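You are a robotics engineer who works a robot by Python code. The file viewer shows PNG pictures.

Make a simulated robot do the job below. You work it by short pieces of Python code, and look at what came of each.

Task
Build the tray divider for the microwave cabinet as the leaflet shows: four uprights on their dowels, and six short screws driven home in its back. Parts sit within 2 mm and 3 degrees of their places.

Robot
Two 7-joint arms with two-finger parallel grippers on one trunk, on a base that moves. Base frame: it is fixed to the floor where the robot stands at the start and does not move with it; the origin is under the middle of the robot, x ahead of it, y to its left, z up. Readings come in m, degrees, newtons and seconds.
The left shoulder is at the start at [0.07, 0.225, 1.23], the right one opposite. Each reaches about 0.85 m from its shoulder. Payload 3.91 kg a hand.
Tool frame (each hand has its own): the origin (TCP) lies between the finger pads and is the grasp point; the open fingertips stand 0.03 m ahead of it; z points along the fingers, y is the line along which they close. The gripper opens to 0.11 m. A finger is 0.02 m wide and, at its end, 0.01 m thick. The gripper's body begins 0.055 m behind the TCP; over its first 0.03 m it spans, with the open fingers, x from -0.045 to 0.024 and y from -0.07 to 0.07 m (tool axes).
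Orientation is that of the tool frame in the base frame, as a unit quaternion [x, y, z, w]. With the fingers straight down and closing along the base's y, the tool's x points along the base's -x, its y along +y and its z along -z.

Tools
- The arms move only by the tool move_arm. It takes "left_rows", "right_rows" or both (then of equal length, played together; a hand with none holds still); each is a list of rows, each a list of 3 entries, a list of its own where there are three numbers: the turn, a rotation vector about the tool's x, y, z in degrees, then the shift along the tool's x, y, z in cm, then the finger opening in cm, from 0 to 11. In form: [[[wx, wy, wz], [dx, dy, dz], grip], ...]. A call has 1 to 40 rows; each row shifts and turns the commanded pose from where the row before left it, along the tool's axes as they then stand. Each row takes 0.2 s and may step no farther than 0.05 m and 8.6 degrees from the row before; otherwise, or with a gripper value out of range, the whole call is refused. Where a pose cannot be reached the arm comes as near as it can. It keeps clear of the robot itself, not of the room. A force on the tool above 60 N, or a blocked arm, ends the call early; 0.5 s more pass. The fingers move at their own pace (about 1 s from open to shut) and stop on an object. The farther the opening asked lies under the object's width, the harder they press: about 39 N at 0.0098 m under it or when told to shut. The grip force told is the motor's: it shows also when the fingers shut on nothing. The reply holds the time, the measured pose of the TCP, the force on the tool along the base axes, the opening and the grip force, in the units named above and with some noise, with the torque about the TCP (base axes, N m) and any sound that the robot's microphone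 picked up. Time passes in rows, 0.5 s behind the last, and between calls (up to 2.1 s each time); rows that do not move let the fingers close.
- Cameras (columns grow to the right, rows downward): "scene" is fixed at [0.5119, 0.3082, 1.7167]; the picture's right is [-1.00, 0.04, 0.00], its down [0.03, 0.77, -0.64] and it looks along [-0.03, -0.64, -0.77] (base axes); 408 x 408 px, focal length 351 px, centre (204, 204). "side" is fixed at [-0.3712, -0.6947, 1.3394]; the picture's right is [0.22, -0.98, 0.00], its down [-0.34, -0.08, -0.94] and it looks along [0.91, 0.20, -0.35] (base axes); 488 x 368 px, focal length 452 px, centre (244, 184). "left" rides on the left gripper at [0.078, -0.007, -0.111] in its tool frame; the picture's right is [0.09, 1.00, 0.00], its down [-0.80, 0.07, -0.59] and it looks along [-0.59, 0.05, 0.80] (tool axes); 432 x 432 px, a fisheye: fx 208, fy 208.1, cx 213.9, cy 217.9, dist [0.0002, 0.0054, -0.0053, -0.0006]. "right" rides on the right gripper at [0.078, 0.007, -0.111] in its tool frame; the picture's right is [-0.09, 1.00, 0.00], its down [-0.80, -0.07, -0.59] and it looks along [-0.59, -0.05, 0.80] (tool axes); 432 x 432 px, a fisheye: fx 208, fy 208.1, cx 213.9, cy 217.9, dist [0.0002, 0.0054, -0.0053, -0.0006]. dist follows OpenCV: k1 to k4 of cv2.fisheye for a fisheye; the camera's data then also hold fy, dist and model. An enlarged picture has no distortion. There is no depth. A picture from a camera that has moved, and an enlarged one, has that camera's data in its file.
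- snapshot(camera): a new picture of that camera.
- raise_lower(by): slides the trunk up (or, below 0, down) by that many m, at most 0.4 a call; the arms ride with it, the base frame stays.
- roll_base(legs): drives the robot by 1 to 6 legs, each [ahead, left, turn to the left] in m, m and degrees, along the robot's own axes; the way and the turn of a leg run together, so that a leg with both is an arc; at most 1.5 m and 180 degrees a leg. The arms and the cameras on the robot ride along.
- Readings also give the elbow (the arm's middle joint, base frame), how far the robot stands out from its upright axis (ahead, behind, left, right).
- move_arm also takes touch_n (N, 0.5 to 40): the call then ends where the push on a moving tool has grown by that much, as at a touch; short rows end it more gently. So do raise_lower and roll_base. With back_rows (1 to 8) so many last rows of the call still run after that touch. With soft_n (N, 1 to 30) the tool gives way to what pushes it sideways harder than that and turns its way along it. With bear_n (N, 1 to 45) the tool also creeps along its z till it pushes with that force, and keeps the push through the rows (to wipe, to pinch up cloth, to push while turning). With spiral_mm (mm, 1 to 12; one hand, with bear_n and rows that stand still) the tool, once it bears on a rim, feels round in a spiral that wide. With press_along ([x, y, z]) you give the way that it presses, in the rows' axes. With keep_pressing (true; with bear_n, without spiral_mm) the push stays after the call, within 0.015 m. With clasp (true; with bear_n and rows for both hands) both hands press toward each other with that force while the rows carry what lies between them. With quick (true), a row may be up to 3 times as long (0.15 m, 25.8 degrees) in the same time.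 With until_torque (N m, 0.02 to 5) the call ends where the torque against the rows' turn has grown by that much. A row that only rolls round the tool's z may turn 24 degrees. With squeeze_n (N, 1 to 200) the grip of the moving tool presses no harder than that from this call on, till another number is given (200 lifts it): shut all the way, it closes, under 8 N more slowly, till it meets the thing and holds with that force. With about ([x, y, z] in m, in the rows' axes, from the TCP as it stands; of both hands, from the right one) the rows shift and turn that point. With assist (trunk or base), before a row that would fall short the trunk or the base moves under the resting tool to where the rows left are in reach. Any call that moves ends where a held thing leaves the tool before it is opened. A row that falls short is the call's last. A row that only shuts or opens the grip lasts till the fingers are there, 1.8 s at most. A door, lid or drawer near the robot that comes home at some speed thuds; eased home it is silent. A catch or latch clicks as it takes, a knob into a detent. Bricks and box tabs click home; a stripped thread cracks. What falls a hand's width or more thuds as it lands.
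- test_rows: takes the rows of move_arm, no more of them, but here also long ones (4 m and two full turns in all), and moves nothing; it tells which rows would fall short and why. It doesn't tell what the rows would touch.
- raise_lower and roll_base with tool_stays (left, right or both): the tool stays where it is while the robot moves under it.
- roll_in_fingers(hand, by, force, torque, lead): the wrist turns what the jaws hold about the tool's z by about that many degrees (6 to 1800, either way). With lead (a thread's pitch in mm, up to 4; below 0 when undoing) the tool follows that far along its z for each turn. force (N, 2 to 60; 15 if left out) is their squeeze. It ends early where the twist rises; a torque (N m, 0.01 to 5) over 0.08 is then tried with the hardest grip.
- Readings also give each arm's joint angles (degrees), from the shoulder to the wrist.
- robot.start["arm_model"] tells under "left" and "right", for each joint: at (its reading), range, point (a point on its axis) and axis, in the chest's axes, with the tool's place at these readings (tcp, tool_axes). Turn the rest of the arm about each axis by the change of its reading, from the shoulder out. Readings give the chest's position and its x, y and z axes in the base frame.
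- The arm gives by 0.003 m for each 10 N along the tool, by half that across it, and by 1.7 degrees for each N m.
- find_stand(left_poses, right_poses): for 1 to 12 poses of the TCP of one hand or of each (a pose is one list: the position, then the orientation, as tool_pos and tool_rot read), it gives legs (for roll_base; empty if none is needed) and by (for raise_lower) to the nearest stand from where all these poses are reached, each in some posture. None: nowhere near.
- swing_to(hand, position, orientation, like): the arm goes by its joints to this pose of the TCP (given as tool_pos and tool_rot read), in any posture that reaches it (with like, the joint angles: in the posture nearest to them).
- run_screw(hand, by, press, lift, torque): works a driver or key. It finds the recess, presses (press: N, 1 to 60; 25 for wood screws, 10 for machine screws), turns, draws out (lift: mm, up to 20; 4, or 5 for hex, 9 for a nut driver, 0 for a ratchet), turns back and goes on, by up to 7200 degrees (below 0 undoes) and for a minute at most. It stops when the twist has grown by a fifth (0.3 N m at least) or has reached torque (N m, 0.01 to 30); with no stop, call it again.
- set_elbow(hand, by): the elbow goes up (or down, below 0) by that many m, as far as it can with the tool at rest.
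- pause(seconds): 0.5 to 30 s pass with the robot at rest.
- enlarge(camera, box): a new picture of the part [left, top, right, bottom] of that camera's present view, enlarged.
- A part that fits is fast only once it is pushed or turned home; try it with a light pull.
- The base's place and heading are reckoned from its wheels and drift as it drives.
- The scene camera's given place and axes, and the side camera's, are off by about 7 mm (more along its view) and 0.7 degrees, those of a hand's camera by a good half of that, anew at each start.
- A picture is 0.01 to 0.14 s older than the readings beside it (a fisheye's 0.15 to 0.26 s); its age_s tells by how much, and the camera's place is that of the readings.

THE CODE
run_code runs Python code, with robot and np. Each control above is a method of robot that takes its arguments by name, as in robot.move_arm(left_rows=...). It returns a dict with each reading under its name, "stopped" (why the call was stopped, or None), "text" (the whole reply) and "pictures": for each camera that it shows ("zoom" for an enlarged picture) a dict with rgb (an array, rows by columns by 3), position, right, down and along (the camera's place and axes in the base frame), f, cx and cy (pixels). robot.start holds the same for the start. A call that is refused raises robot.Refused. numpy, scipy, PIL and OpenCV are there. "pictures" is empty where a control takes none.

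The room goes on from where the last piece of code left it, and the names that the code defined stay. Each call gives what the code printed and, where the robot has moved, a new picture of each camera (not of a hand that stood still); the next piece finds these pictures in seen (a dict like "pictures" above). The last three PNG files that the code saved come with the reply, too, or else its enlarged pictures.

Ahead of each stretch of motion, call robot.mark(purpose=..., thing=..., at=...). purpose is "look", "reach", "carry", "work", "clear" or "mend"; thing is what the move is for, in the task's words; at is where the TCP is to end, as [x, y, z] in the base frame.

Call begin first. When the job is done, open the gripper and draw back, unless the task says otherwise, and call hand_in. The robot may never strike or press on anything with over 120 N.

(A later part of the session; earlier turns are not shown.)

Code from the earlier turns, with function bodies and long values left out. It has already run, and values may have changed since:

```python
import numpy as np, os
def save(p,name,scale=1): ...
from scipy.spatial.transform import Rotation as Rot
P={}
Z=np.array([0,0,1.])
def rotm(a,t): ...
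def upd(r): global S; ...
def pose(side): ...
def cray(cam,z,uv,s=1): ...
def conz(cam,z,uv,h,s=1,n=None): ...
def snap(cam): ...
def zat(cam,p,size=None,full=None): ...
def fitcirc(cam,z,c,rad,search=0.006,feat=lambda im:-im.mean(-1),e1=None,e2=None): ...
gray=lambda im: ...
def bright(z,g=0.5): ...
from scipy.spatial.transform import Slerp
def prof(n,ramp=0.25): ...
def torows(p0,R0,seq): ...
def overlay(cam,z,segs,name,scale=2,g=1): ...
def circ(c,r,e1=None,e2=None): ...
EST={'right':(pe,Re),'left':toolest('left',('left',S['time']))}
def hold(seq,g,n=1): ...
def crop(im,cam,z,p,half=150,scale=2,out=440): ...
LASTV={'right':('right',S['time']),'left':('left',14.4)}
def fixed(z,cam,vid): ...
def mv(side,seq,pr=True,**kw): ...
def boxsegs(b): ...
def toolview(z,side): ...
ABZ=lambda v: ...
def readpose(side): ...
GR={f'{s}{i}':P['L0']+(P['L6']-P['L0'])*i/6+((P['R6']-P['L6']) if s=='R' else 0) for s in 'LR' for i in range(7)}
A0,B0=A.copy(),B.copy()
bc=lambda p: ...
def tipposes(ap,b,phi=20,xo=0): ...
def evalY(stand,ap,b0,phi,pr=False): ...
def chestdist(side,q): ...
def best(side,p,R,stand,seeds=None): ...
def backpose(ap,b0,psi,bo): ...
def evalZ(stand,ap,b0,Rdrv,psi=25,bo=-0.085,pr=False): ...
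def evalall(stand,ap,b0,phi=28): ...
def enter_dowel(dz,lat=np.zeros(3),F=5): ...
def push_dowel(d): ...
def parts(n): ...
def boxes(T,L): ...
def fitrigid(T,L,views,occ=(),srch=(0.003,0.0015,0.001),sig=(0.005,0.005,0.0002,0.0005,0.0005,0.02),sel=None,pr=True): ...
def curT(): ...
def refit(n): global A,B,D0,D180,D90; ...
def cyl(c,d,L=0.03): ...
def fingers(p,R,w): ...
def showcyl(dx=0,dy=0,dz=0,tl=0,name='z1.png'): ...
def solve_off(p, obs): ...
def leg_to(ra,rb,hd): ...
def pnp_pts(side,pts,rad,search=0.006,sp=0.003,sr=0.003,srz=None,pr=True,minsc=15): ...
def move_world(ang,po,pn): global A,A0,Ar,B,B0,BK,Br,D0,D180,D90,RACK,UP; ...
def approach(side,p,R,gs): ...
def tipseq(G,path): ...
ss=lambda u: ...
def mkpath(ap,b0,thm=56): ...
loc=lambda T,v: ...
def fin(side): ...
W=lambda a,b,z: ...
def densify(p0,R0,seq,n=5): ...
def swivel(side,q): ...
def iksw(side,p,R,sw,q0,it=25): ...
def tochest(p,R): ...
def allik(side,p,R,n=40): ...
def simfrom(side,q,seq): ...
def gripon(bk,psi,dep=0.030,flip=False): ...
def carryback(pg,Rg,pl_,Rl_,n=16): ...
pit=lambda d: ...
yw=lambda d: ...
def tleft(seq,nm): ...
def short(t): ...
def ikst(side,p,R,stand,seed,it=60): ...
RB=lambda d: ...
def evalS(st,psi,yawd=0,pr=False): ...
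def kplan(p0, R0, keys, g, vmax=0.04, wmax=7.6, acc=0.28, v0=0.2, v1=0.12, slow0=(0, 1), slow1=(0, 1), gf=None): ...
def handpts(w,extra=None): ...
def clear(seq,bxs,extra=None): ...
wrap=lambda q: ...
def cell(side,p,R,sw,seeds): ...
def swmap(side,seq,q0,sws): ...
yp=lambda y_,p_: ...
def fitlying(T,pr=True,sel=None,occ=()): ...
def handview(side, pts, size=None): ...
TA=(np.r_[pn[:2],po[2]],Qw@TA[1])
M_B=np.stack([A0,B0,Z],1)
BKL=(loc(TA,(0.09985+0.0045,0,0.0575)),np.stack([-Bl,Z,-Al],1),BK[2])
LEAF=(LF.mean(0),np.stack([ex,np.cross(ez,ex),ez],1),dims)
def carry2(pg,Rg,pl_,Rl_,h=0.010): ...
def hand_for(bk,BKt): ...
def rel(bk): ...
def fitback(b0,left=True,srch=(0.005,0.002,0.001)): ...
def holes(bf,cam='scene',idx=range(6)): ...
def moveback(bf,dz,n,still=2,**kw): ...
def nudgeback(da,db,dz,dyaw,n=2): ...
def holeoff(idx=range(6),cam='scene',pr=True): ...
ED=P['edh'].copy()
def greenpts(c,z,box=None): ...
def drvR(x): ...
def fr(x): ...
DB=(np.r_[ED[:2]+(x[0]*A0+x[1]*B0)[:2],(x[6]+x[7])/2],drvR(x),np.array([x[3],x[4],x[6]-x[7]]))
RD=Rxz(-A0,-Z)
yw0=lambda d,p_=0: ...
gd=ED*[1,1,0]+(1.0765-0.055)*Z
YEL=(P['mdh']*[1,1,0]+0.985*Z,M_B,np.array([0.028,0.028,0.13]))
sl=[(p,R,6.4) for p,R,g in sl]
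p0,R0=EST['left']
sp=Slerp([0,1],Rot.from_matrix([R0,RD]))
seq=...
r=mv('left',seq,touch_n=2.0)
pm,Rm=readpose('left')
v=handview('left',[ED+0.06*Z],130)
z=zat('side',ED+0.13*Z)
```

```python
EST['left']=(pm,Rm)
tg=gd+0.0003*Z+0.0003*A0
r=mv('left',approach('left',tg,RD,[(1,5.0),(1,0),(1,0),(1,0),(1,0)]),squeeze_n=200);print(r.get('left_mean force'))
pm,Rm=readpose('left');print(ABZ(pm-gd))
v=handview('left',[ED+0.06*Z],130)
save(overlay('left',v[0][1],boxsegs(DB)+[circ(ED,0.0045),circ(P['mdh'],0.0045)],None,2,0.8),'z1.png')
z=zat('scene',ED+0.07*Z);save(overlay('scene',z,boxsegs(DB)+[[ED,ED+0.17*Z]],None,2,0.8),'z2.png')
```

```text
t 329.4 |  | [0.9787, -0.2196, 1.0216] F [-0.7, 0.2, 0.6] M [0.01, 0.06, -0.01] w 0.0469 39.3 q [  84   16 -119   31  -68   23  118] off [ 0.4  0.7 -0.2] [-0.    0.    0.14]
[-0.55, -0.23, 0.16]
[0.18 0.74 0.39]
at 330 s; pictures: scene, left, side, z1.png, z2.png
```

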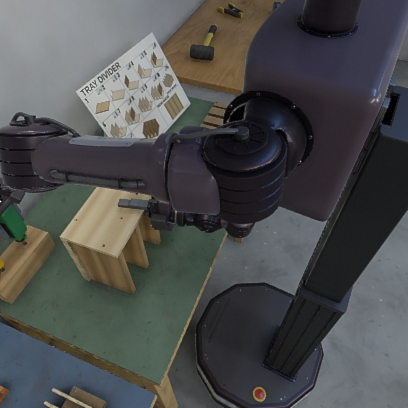

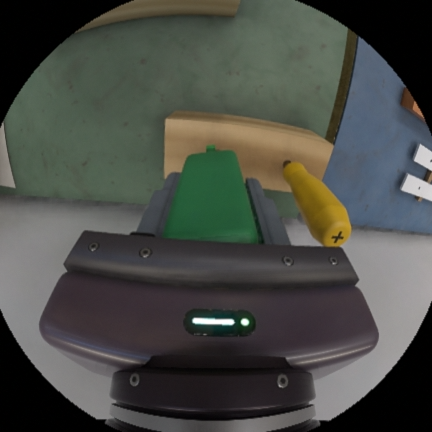

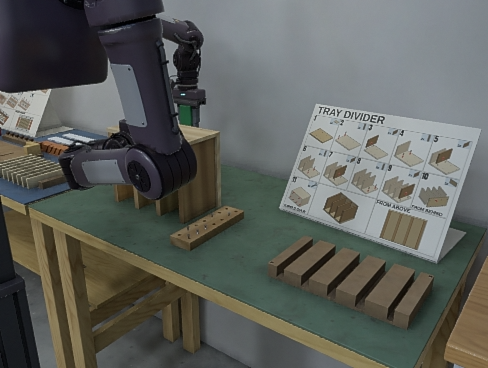

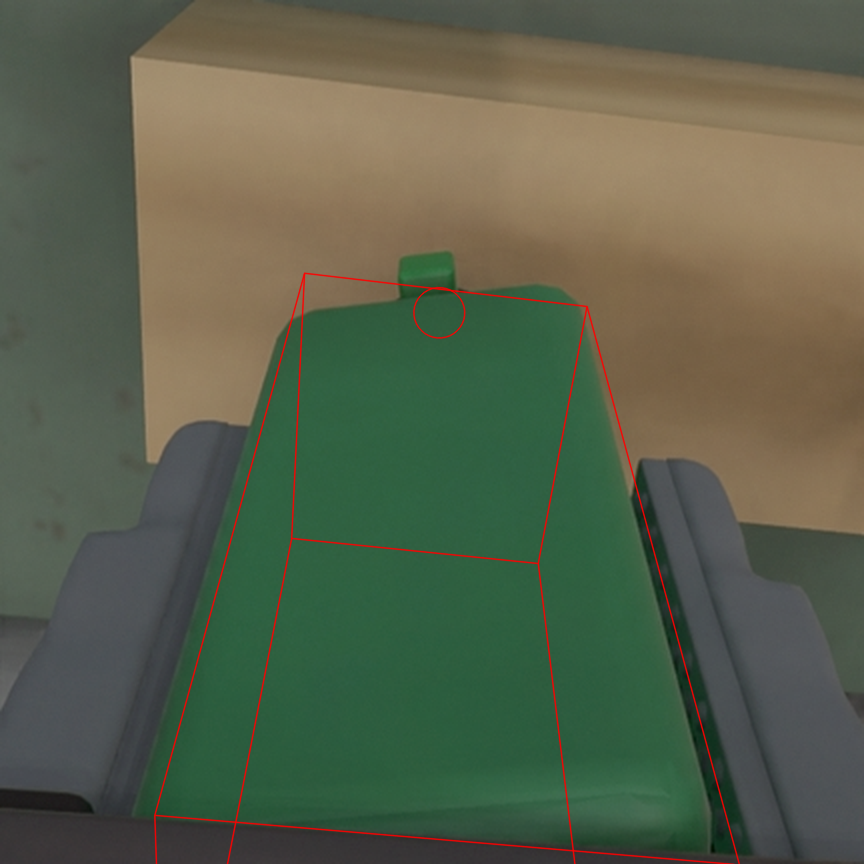

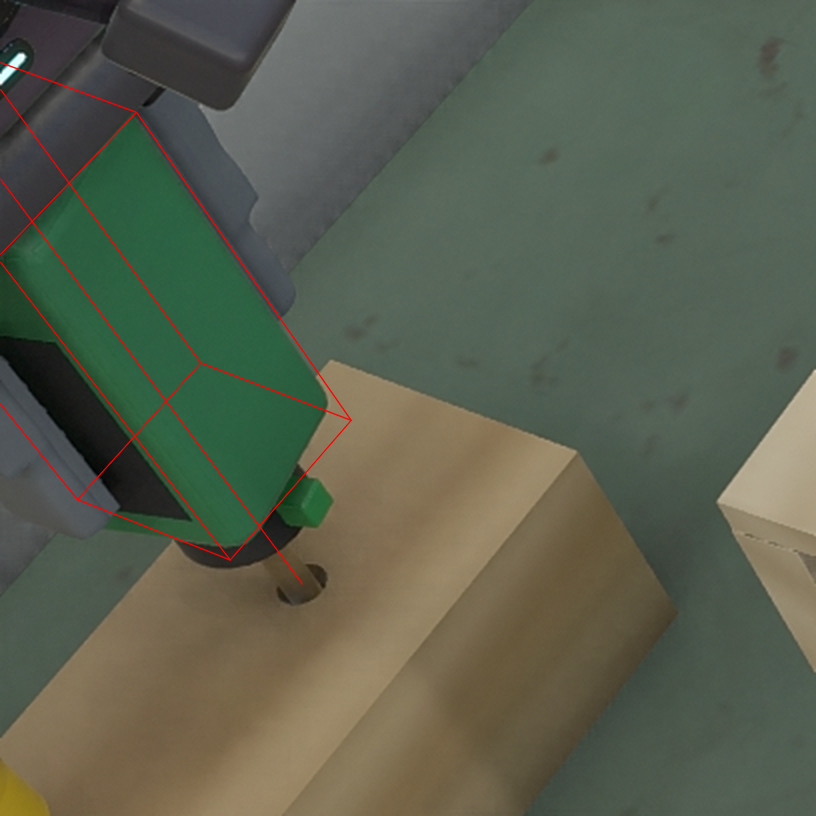

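```python
c,z=v[0];e=conz(c,z,(540,286),0.9695,s=2)-conz(c,z,(320,310),0.9695,s=2);ang=np.degrees(np.arctan2(-e@Rm[:,0]*-1,e@Rm[:,1]));print(ABZ(e),ang,np.degrees(np.arctan2(-e@A0,e@B0)))
sk=np.degrees(np.arctan2(-e@A0,e@B0));assert 8<sk<16
RD2=rotm(Z,np.radians(sk))@RD;EST['left']=(pm,Rm);tg=gd+0.0004*Z
robot.mark(purpose='mend',thing='grip on the electric driver',at=tg.tolist())
Rh=rotm(Z,np.radians(sk/2))@RD
r=mv('left',[(pm,Rm,5.3),(tg,Rh,5.3),(tg,RD2,5.3),(tg,RD2,5.3),(tg,RD2,0),(tg,RD2,0),(tg,RD2,0)]);print(r.get('left_mean force'));print(r['text'][-300:])
pm,Rm=readpose('left');print(ABZ(pm-gd))
v=handview('left',[ED+0.06*Z],130)
save(overlay('left',v[0][1],[circ(ED,0.0045),circ(P['mdh'],0.0045)]+boxsegs((pm+0.0015*Rm[:,2]*0,Rm,np.array([0.042,0.042,0.108]))),None,2,0.8),'z1.png')
z=zat('scene',ED+0.07*Z);save(overlay('scene',z,[[pm,pm+0.1*Rm[:,2]]],None,2,0.8),'z2.png')
```

```text
[-5.85 29.24  0.  ] 11.209624572136548 11.375213297797378
t 332.1 |  | [0.9777, -0.2194, 1.0217] F [-0.1, 0.7, 1.2] M [0.11, -0.01, 0.01] w 0.0417 39.1 q [  83   16 -116   28  -70   21  126] off [-0.3  0.7 -0.2] [ 0.11 -0.01 -0.34]
[0.11, 0.42, 0.71]
out the tool's z of: [320.0, -60.0]
trunk travel left (down, up): [-0.908, 0.032]
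robot x, y, heading: [0.2775, -0.146, -30.0]
stands out: [0.692, 0.265, 0.36, 0.296]
chest position: [0.2832, -0.1459, 1.4135]
chest axes: [[0.8663, -0.4995, -0.0037], [0.4995, 0.8663, -0.0011], [0.0038, -0.0009, 1.0]]
[-0.27  0.31  0.41]
at 332 s; pictures: scene, left, side, z1.png, z2.png
```

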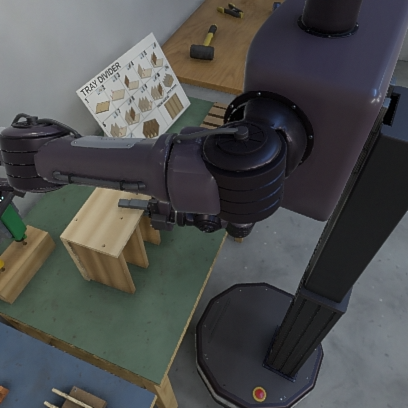

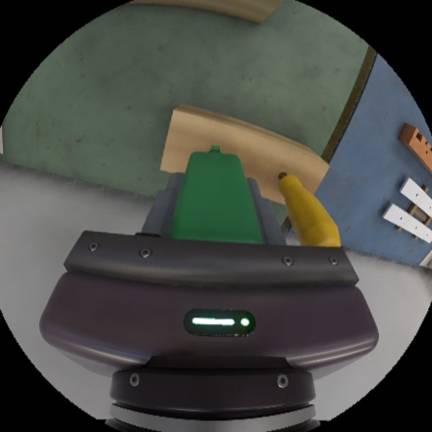

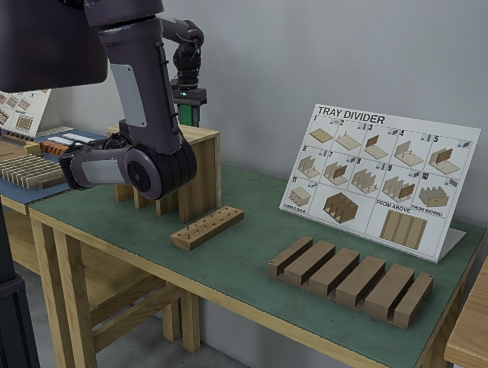

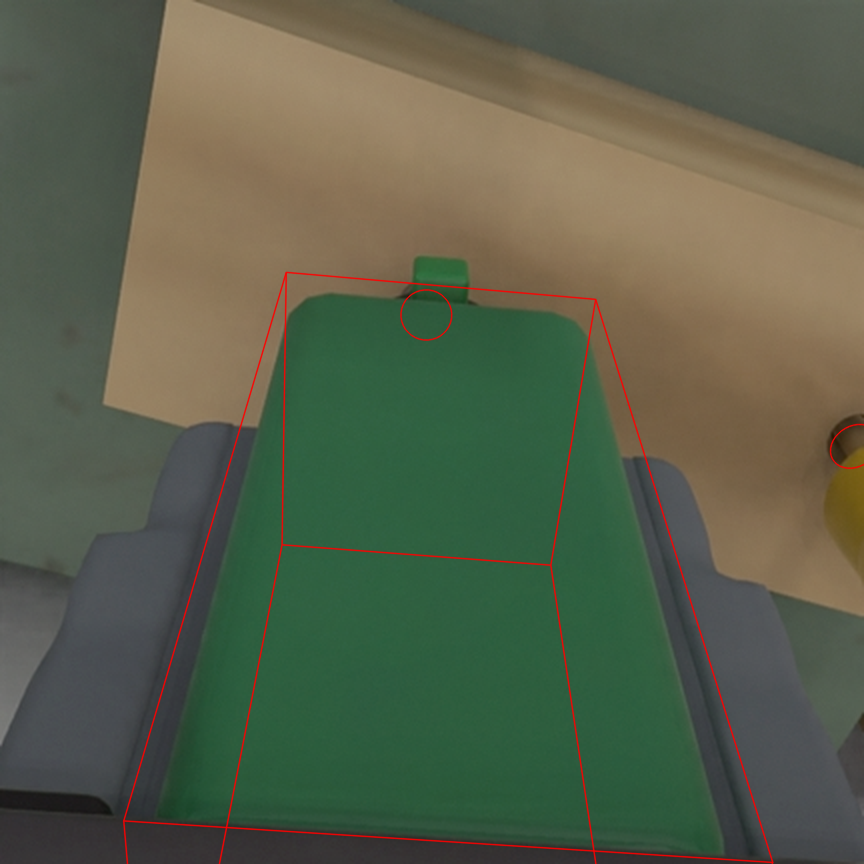

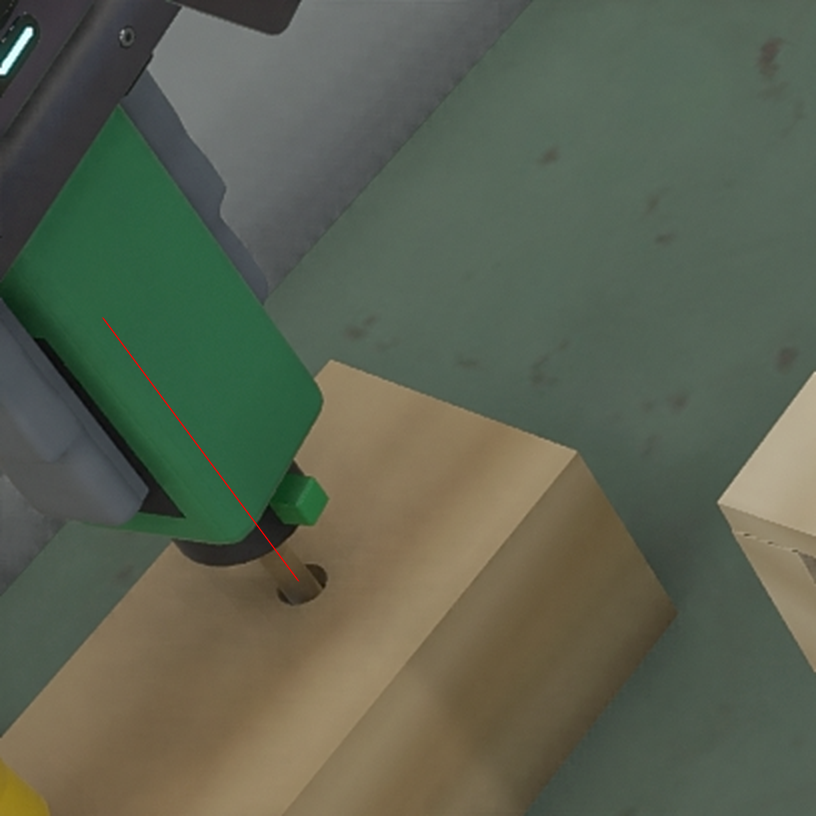

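```python
DRV0=(pm.copy(),Rm.copy());EST['left']=(pm,Rm)
robot.mark(purpose='carry',thing='the electric driver',at=(pm+0.08*Z).tolist())
sl=hold(kplan(pm,Rm,[(pm+0.04*Z,Rm),(pm+0.08*Z,Rm)],0,vmax=0.016),0,2)
r=mv('left',sl);print(r.get('left_mean force'))
r=upd(robot.pause(seconds=0.5));pm,Rm=readpose('left');print(ABZ(pm-DRV0[0]))
zs=zat('scene',pm+0.13*Rm[:,2]);save(overlay('scene',zs,[[pm+0.1*Rm[:,2],pm+0.17*Rm[:,2]]][:0],None,2,0.8),'z2.png')
zl=handview('left',[pm+0.14*Rm[:,2]],60)[0][1];save(overlay('left',zl,[],None,2,0.8),'z1.png')
```

```text
t 334.2 |  | [0.9764, -0.22, 1.1025] F [0.7, -0.2, -3.0] M [0.01, -0.03, 0.03] w 0.0417 38.9 q [  93   22 -114   41  -77   19  128] off [-1.5 -0.2  0.6] [-0.18  0.25 -0.16]
[-0.24, -0.14, -3.1]
[-0.84 -0.41 80.81]
at 335 s; pictures: scene, left, side, z2.png, z1.png
```

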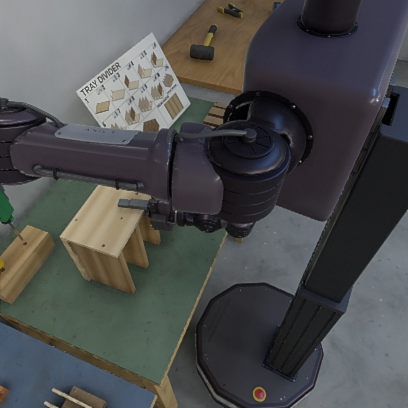

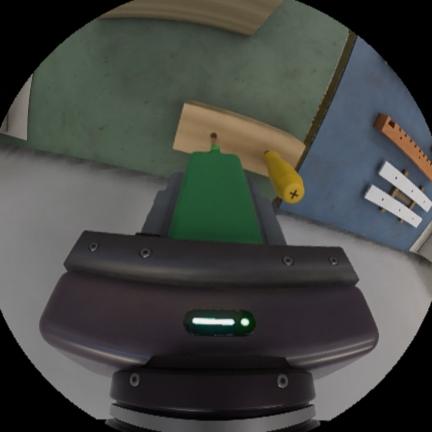

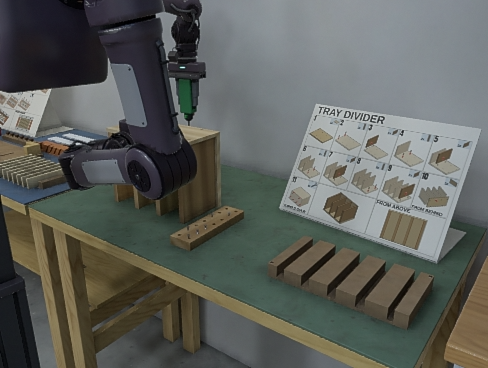

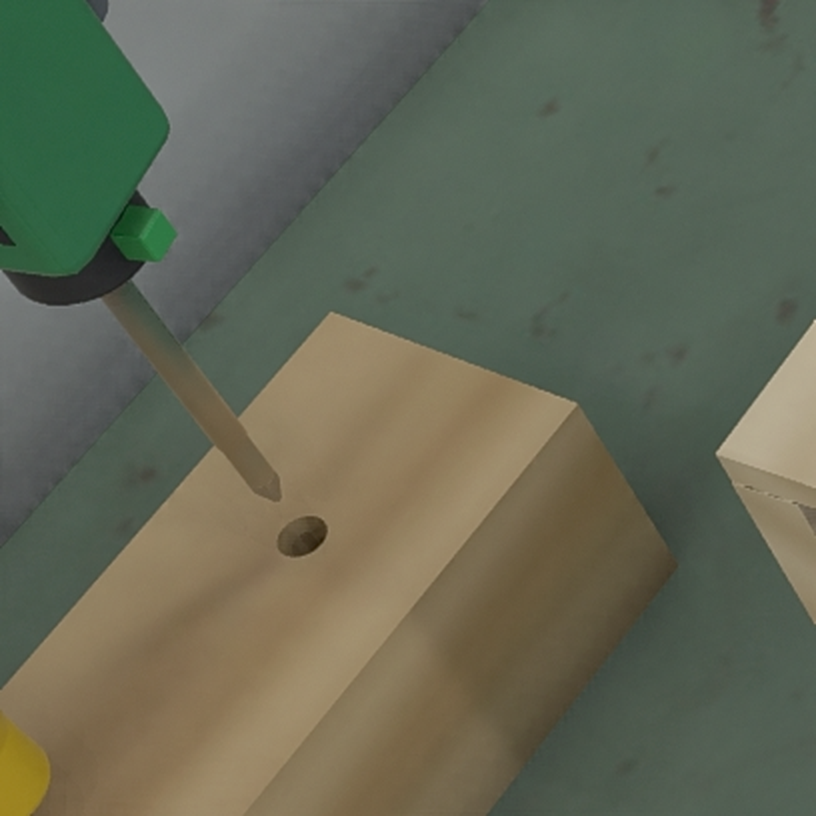

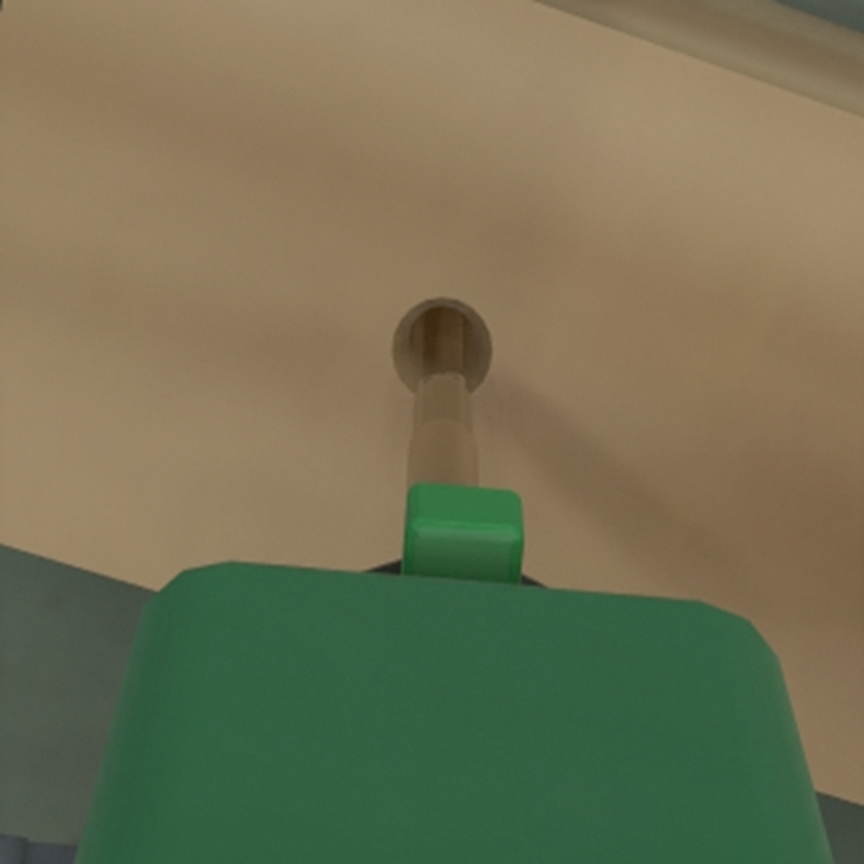

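```python
dh=ED-conz('scene',zs,(302,536),ED[2],s=2);print('hole err',ABZ(dh))
o,d=cray('scene',zs,(278,499),s=2);o=o+dh
ot,dt=Rm.T@(o-pm),Rm.T@d
zt=toolview(zl,'left');o2,d2=cray('left',zt,(442,400),s=2);o3,d3=cray('left',zt,(443,460),s=2)
nn=np.cross(d2,[0,0,1]);nn/=np.linalg.norm(nn);tp=ot+dt*((o2-ot)@nn)/(dt@nn);print('tip in tool',(tp*1000).round(2), 'dir',dt.round(2))
for zz in(0.169,0.170,0.171,0.172): print(zz,((ot+dt*(zz-ot[2])/dt[2])*1000).round(2))
TIP=np.array([0,0,0.171])
SCR=['L1','L4','R0','R1','R2','R5']
f=snap('side');ims=[]
for k in SCR:
    c=GR[k]+0.009*Z;z=zat('side',c,full=f);p,r_,e,sc=fitcirc('side',z,c,0.004,0.004,feat=gray);print(k,ABZ(p-c),round(r_*1000,2),round(e*1000,2),round(sc))
    ims.append(crop(overlay('side',z,[circ(c,0.004)],None,4,0.8),'side',z,c,160,4,300))
save(np.hstack(ims),'z1.png')
```

```text
hole err [-0.07 -0.04  0.  ]
tip in tool [ -0.77   0.1  167.77] dir [-0.53 -0.4   0.75]
0.169 [ -1.65  -0.56 169.  ]
0.17 [ -2.37  -1.09 170.  ]
0.171 [ -3.08  -1.63 171.  ]
0.172 [ -3.8   -2.16 172.  ]
L1 [-0.96 -1.21  0.  ] 3.72 0.19 15
L4 [-1.   -1.19  0.  ] 4.02 0.2 22
R0 [-0.97  0.88  0.  ] 3.85 0.11 20
R1 [-0.76  0.51  0.  ] 3.79 0.11 24
R2 [-1.08  0.88  0.  ] 3.79 0.17 24
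R5 [-0.74 -1.04  0.  ] 4.01 0.2 37
at 335 s; pictures: z1.png
```

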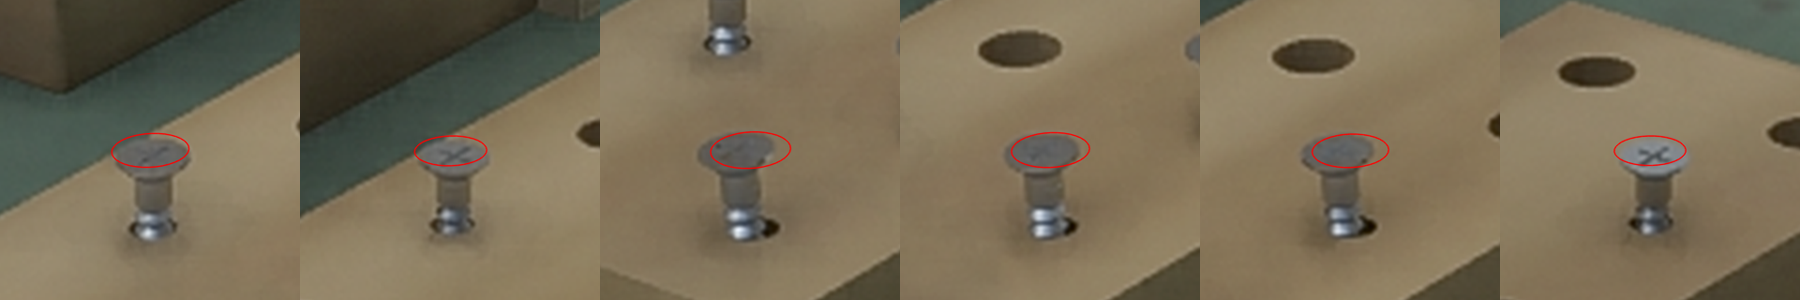

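```python
TIP=np.array([-0.0008,0.0001,0.168]);RW=yw0(30)
an=np.linspace(0,2*np.pi,8,endpoint=False)
dpts=np.concatenate([np.c_[r_*np.cos(an),r_*np.sin(an),np.full(8,z_)] for z_,r_ in[(z_,0.003) for z_ in np.arange(0.08,0.169,0.011)]+[(0.07,0.022),(0.054,0.029),(0.03,0.029)]])
at_tip=lambda p,R=None:p-(RW if R is None else R)@TIP
HZ=0.8798
p0,R0=EST['left']=(pm,Rm);hd=GR['R5']*[1,1,0]+HZ*Z
tg=at_tip(hd+0.010*Z)
keys=[(W(0.975,0.15,1.125),yw0(175)),(W(0.935,0.04,1.135),yw0(130)),(W(0.89,-0.08,1.13),yw0(80)),(W(0.82,-0.16,1.115),yw0(42)),(tg+0.03*Z+0.008*A0,RW),(tg,RW)]
sl=hold(kplan(p0,R0,keys,0,slow1=(0.03,0.012),wmax=8.2),0,2)
STD=(W(0.985,0.22,0.885),M_B,np.array([0.07,0.19,0.07]))
sq=[(p,R,4.2) for p,R,g in sl]
print(len(sl),clear(sq,boxes(TA,parts(4))+[BKL],dpts),clear(sq,[LEAF],dpts),clear(sq,[STD,YEL],dpts))
t=robot.test_rows(left_rows=torows(p0,R0,sl));print(t['text'])
```

```text
27 [139 136 132 127 121 113 105  97  90  84  77  71  63  55  46  41  45  50  55  52  46  43  43  43  43  43  43] [351 342 327 310 294 282 272 261 247 229 210 193 178 162 146 128 113 105 107 124 143 152 152 152 151 151 151] [ 19  28  36  40  43  53  67  84 102 120 140 160 179 199 218 241 266 289 306 319 333 338 338 336 334 334 334]
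every row is in reach
at 335 s; pictures: scene, side
```

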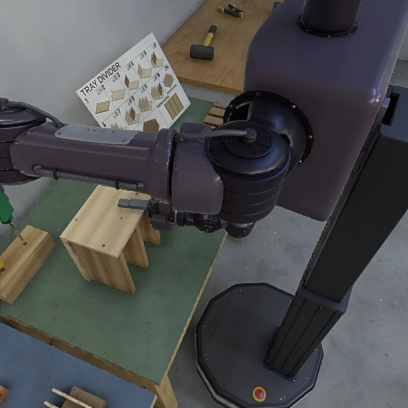

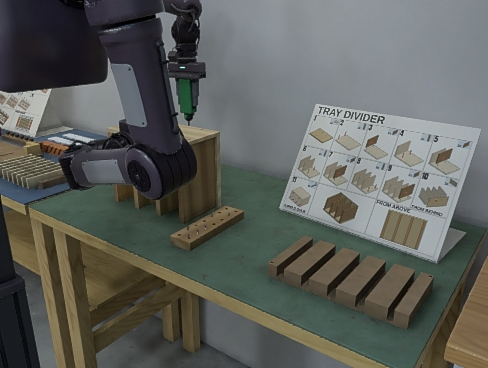

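```python
robot.mark(purpose='reach',thing='the first screw in the block',at=tg.tolist())
r=mv('left',sl);r=upd(robot.pause(seconds=0.7));print(r['right_wrist_force'],r['right_tool_pos'])
pm,Rm=readpose('left');tip=pm+Rm@TIP;print('tip by reading',ABZ(tip-hd))
zs=zat('side',hd+0.02*Z);save(overlay('side',zs,[circ(hd,0.004),[tip,tip-0.06*Rm[:,2]]][:1],None,2,0.8),'z2.png')
zl=handview('left',[hd],72)[0][1];save(overlay('left',zl,[circ(hd,0.004)],None,2,0.8),'z1.png')
```

```text
t 340.9 |  | [0.6232, -0.4392, 1.0559] F [0.6, -0.8, -3.6] M [0.02, 0.03, -0.01] w 0.0417 39.1 q [ 103  -10 -124   80  -55   18   39] off [ 2.  -1.1 -1.9] [0.   0.   0.21]
[0.4, 0.1, -2.5] [0.6706, -0.2277, 1.054]
tip by reading [ 1.6  -0.11  8.63]
at 342 s; pictures: scene, left, side, z2.png, z1.png
```

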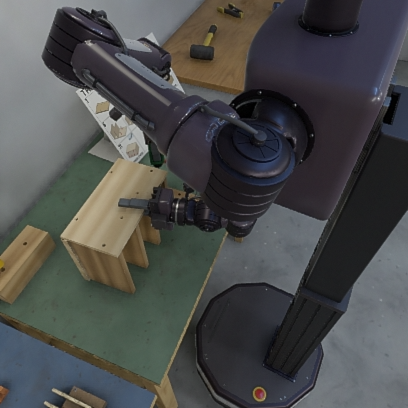

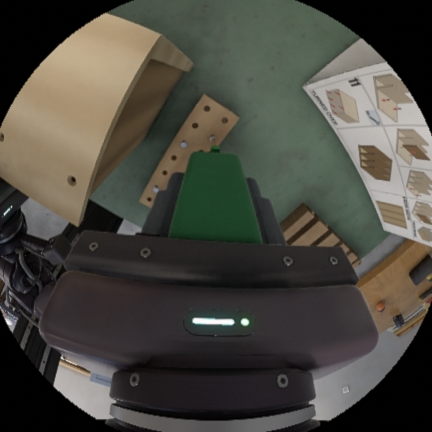

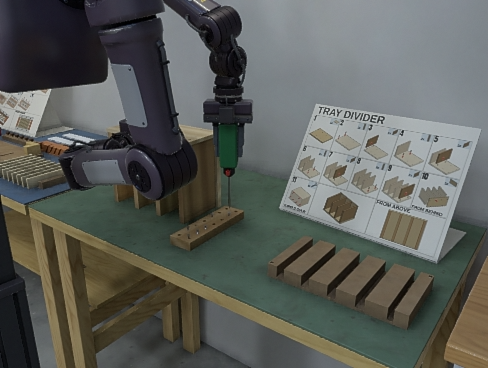

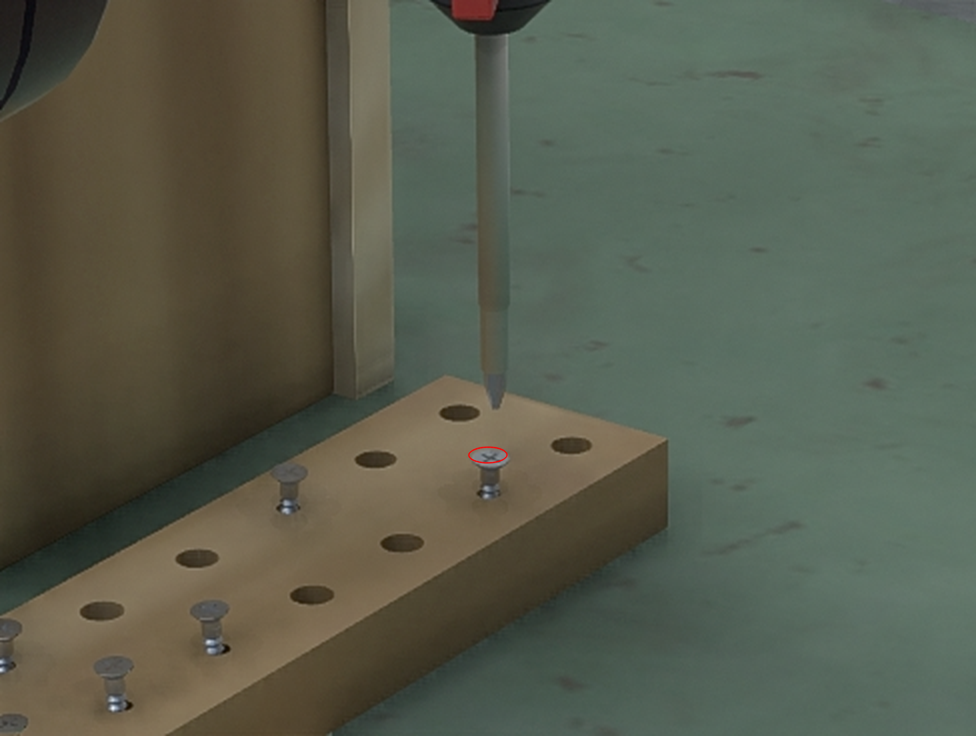

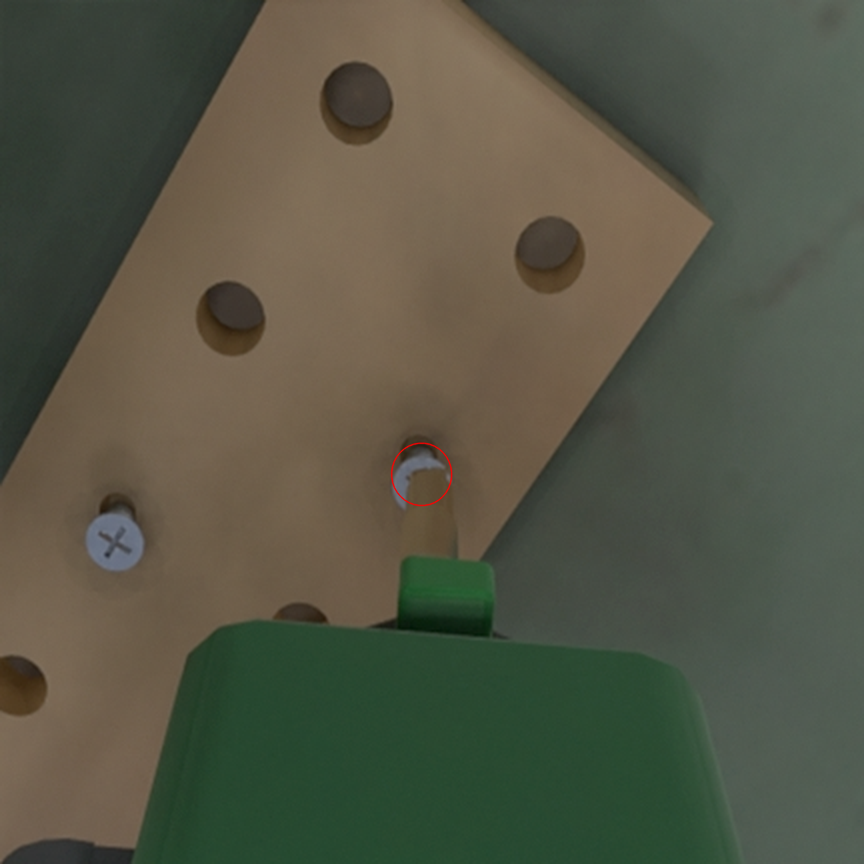

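```python
pe,Re=pnp_pts('left',[GR[k] for k in('L6','R6','L5','L3','L2','R3','R4')],0.0045)
print('tool by pnp - reading',ABZ(pe-pm),np.degrees(Rot.from_matrix(Re@Rm.T).as_rotvec()).round(2))
vid=LASTV['left'];zl=fixed(zat('left',hd,size=36),'left',vid);zs=zat('side',hd+0.008*Z,size=40)
def tipsegs(p,R,T=None):
    T=TIP if T is None else T;c=p+R@T
    return [circ(c-R[:,2]*0.0072,0.00265,R[:,0],R[:,1]),circ(c,0.0009,R[:,0],R[:,1]),circ(c-R[:,2]*0.022,0.00315,R[:,0],R[:,1]),circ(c-R[:,2]*0.04,0.00315,R[:,0],R[:,1])]
save(overlay('left',zl,tipsegs(pe,Re)+[circ(hd,0.004)],None,2,0.7),'z1.png');save(overlay('side',zs,tipsegs(pe,Re)+[circ(hd,0.004)],None,2,0.7),'z2.png')
s=holeoff()
z=zat('side',BKL[0]+BKL[1]@[0.135,0,-0.05]);save(bright(z,0.8),'z3.png',2)
```

```text
pnp 6 turn [-0.06  0.02 -0.07] shift [ 0.48 -0.22 -0.44] res 0.14
tool by pnp - reading [ 0.4  -0.07 -0.28] [-0.09  0.1  -0.04]
0 [-0.62 -1.58] 1 [-0.8  -1.59] 2 [-1.09 -1.59] 3 [-1.27 -1.74] 4 [-0.86 -1.93] 5 [-1.25 -2.06] | ahead -0.98 left -1.75 mm, yaw -0.17 deg
at 342 s; pictures: z1.png, z2.png, z3.png
```

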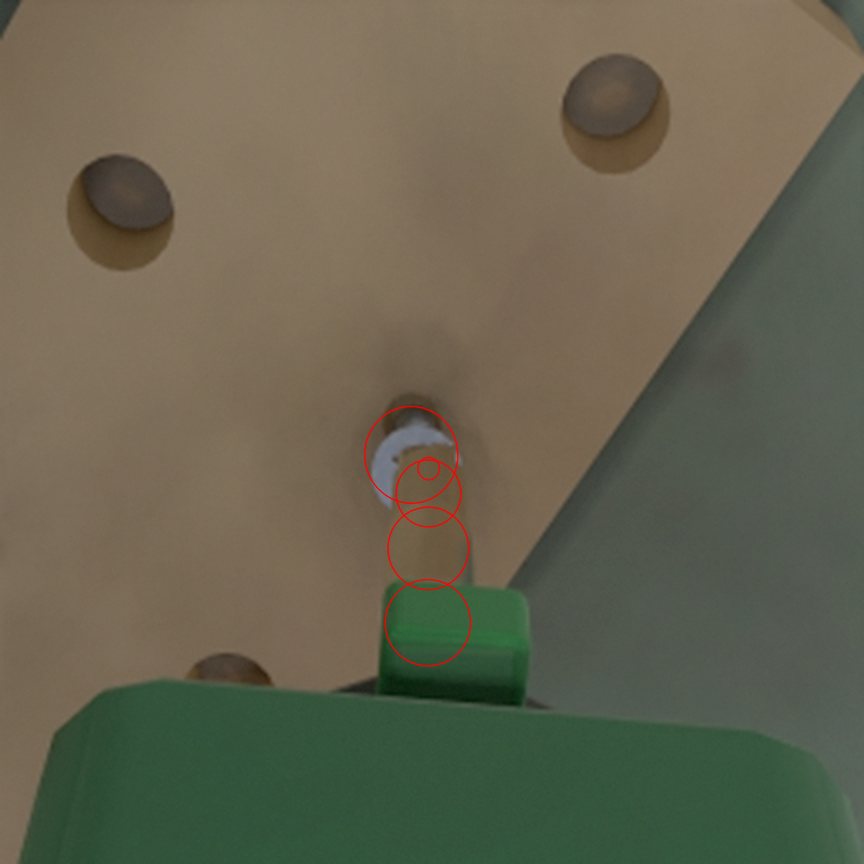

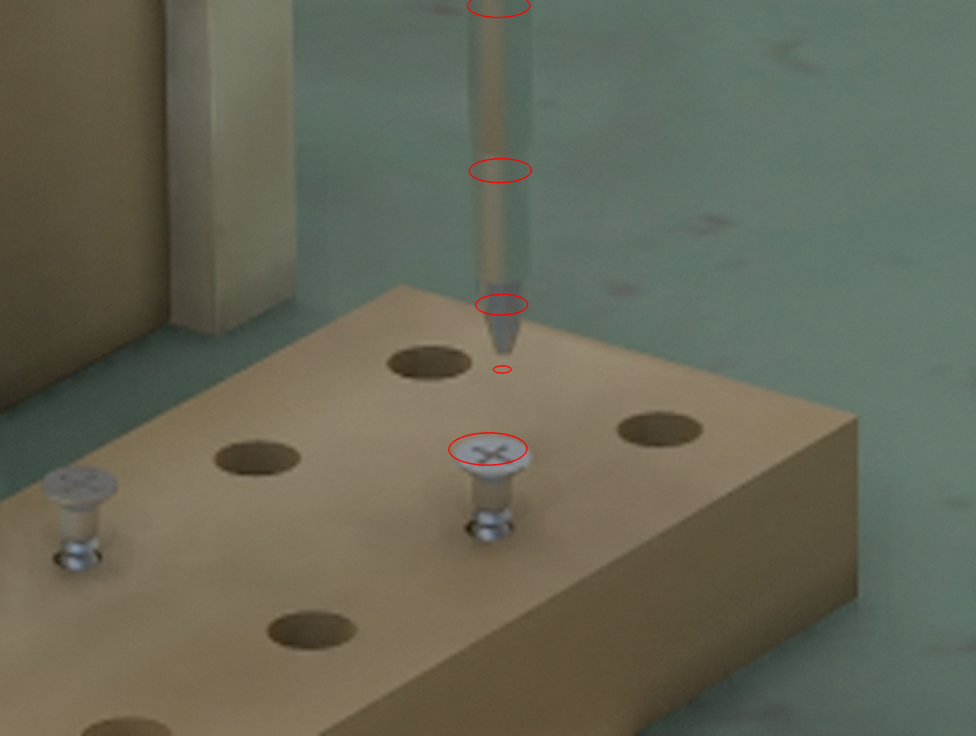

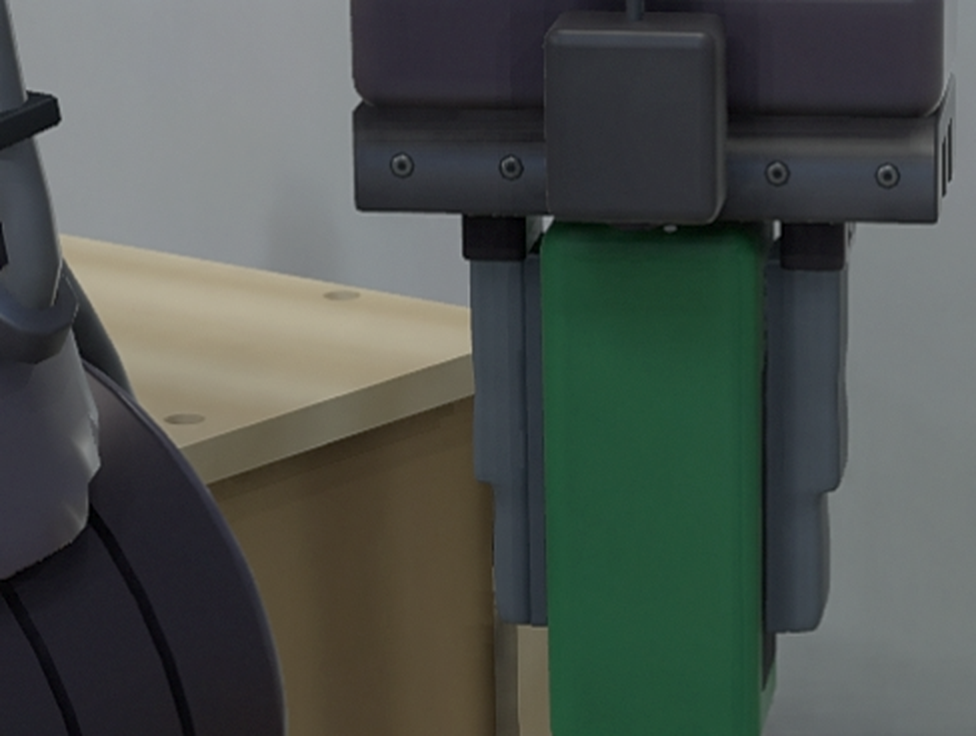

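```python
TIP=np.array([0.0005,0.0002,0.1668])
hd=hd+Re@[-0.00158,0.0004,0]
def tipto(p,pe,Re,n=3,R=None,still=2,**kw):
    # relative move from the measured tool pose (pe,Re) that brings the tip to p
    p0,R0=EST['left'];R=RW if R is None else R;dR=R@Re.T
    if np.degrees(Rot.from_matrix(dR).magnitude())<0.35: dR=np.eye(3)
    d=p-(pe+Re@TIP);t0=p0+R0@TIP;rv=Rot.from_matrix(dR).as_rotvec();seq=[]
    for t in prof(n,0.4):
        Q=Rot.from_rotvec(rv*t).as_matrix()@R0;seq.append((t0+d*t-Q@TIP,Q,0))
    r=mv('left',hold(seq,0,still),**kw);EST['left']=seq[-1][:2];return r
print(ABZ(pe+Re@TIP-hd))
r=tipto(hd+0.0055*Z,pe,Re,2);r=upd(robot.pause(seconds=0.6))
BH_=('L6','R6','L5','L3','L2','R3','R4','L0')
def lookscrew(hd,name='z1.png'):
    pe,Re=pnp_pts('left',[GR[k] for k in BH_],0.0045);vid=LASTV['left']
    zl=fixed(zat('left',hd,size=36),'left',vid);zs=zat('side',hd+0.008*Z,size=40);sg=tipsegs(pe,Re)[:2]+[circ(hd,0.004)]
    a=crop(overlay('left',zl,sg,None,2,0.7),'left',zl,hd,150,2,500);b=crop(overlay('side',zs,sg,None,2,0.7),'side',zs,hd+0.004*Z,150,2,500)
    save(np.hstack([a,b]),name);print('tip - head',ABZ(pe+Re@TIP-hd));return pe,Re
pe,Re=lookscrew(hd)
```

```text
[4.19 1.18 9.54]
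t 342.5 |  | [0.6162, -0.4372, 1.0512] F [-0.3, 0.3, -3.2] M [0.01, 0.0, -0.03] w 0.0417 39.2 q [ 102  -10 -124   81  -55   17   40] off [-0.7  0.3 -2.6] [0.   0.   0.21]
pnp 7 turn [-0.11 -0.01  0.02] shift [1.15 0.25 0.46] res 0.23
tip - head [-0.52  1.02  6.01]
at 343 s; pictures: scene, left, side, z1.png
```

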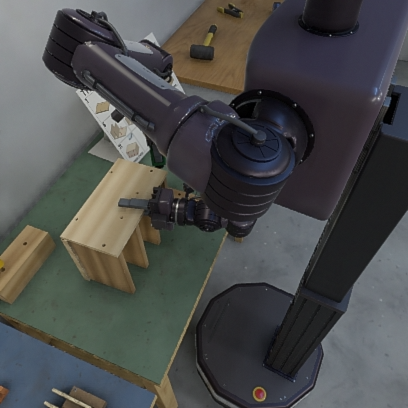

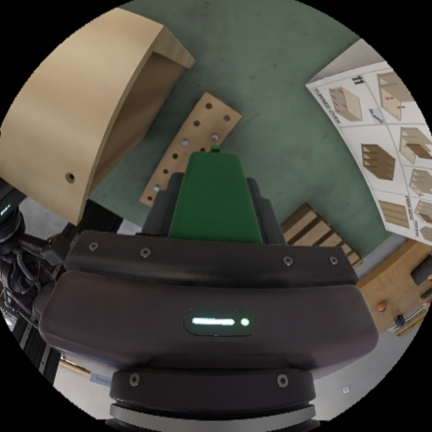

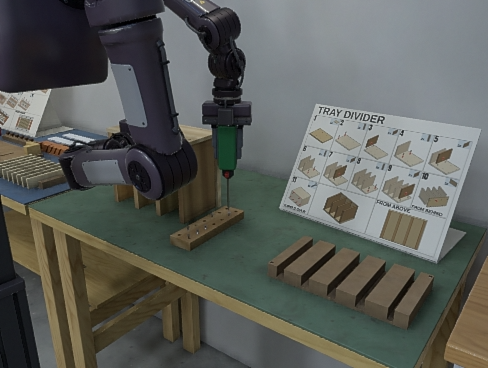

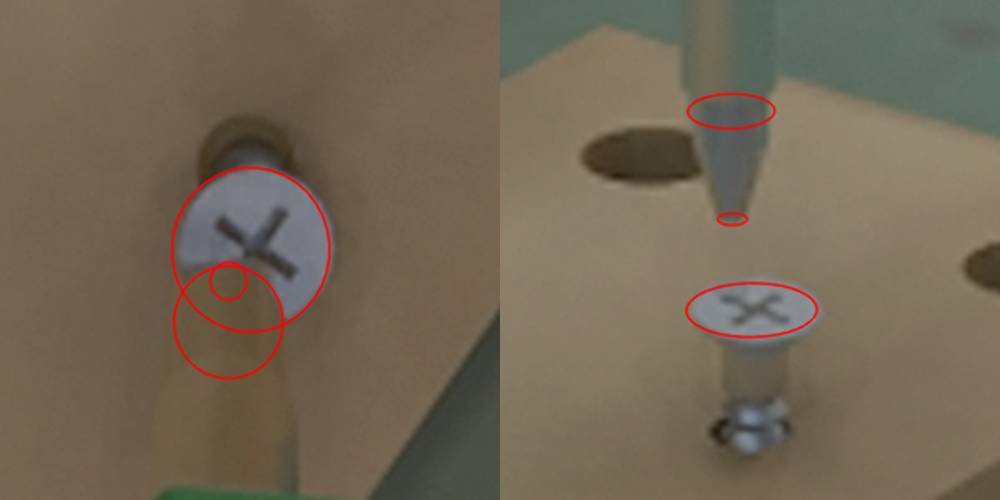

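```python
hd=hd+Re@[0,0.0002,0]
robot.mark(purpose='work',thing='the first screw, picked up on the bit',at=at_tip(hd+0.02*Z).tolist())
r=tipto(hd+0.0048*Z,pe,Re,1,still=0)
r=upd(robot.run_screw(hand='left',by=360,press=6,lift=20));print(r['text'])
EST['left']=readpose('left');pm,Rm=EST['left'];print(ABZ(pm+Rm@TIP-hd))
zs=zat('side',hd+0.01*Z,size=60);save(bright(zs,0.7),'z2.png',2)
zl=zat('left',pm+Rm@TIP,size=50);save(bright(zl,0.7),'z1.png',2)
```

```text
t 343.7 |  | [0.618, -0.4391, 1.0521] F [0.3, 0.3, -3.4] M [-0.02, -0.01, 0.0] w 0.0417 38.7 q [ 102  -10 -124   80  -56   17   39] off [ 1.  -0.2 -0.5] [0.   0.   0.21]
time: 382.8
left_tool_pos: [0.6164, -0.4395, 1.064]
left_tool_rot: [0.87, -0.493, -0.001, -0.003]
left_wrist_force: [0.1, 0.2, -3.3]
left_mean force: [0.05, 0.11, -3.48]
left_moment: [0.0, 0.0, 0.02]
left_grip_width: 0.0417
left_finger_force: 38.8
left_joint angles: [109.4, -14.2, -131.1, 83.0, -46.3, 23.7, -19.6]
left_elbow: [0.6456, -0.1987, 1.4958]
right_tool_pos: [0.6705, -0.2277, 1.0541]
right_tool_rot: [0.45, -0.545, 0.545, -0.451]
right_wrist_force: [-0.4, -0.5, -0.7]
right_mean force: [0.24, -0.21, -1.26]
right_moment: [-0.02, 0.08, 0.04]
right_grip_width: 0.0087
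right_finger_force: 38.6
right_joint angles: [9.9, 6.7, -91.1, 86.5, 70.5, -5.7, -77.0]
right_elbow: [0.2635, -0.4135, 1.1196]
trunk travel left (down, up): [-0.908, 0.032]
robot x, y, heading: [0.2775, -0.146, -30.0]
stands out: [0.539, 0.265, 0.291, 0.297]
chest position: [0.2818, -0.1489, 1.4142]
chest axes: [[0.8663, -0.4995, -0.0036], [0.4995, 0.8663, 0.0004], [0.0029, -0.0021, 1.0]]
turned: 0.0
[-1.4  -0.74 17.65]
at 383 s; pictures: scene, left, side, z2.png, z1.png
```

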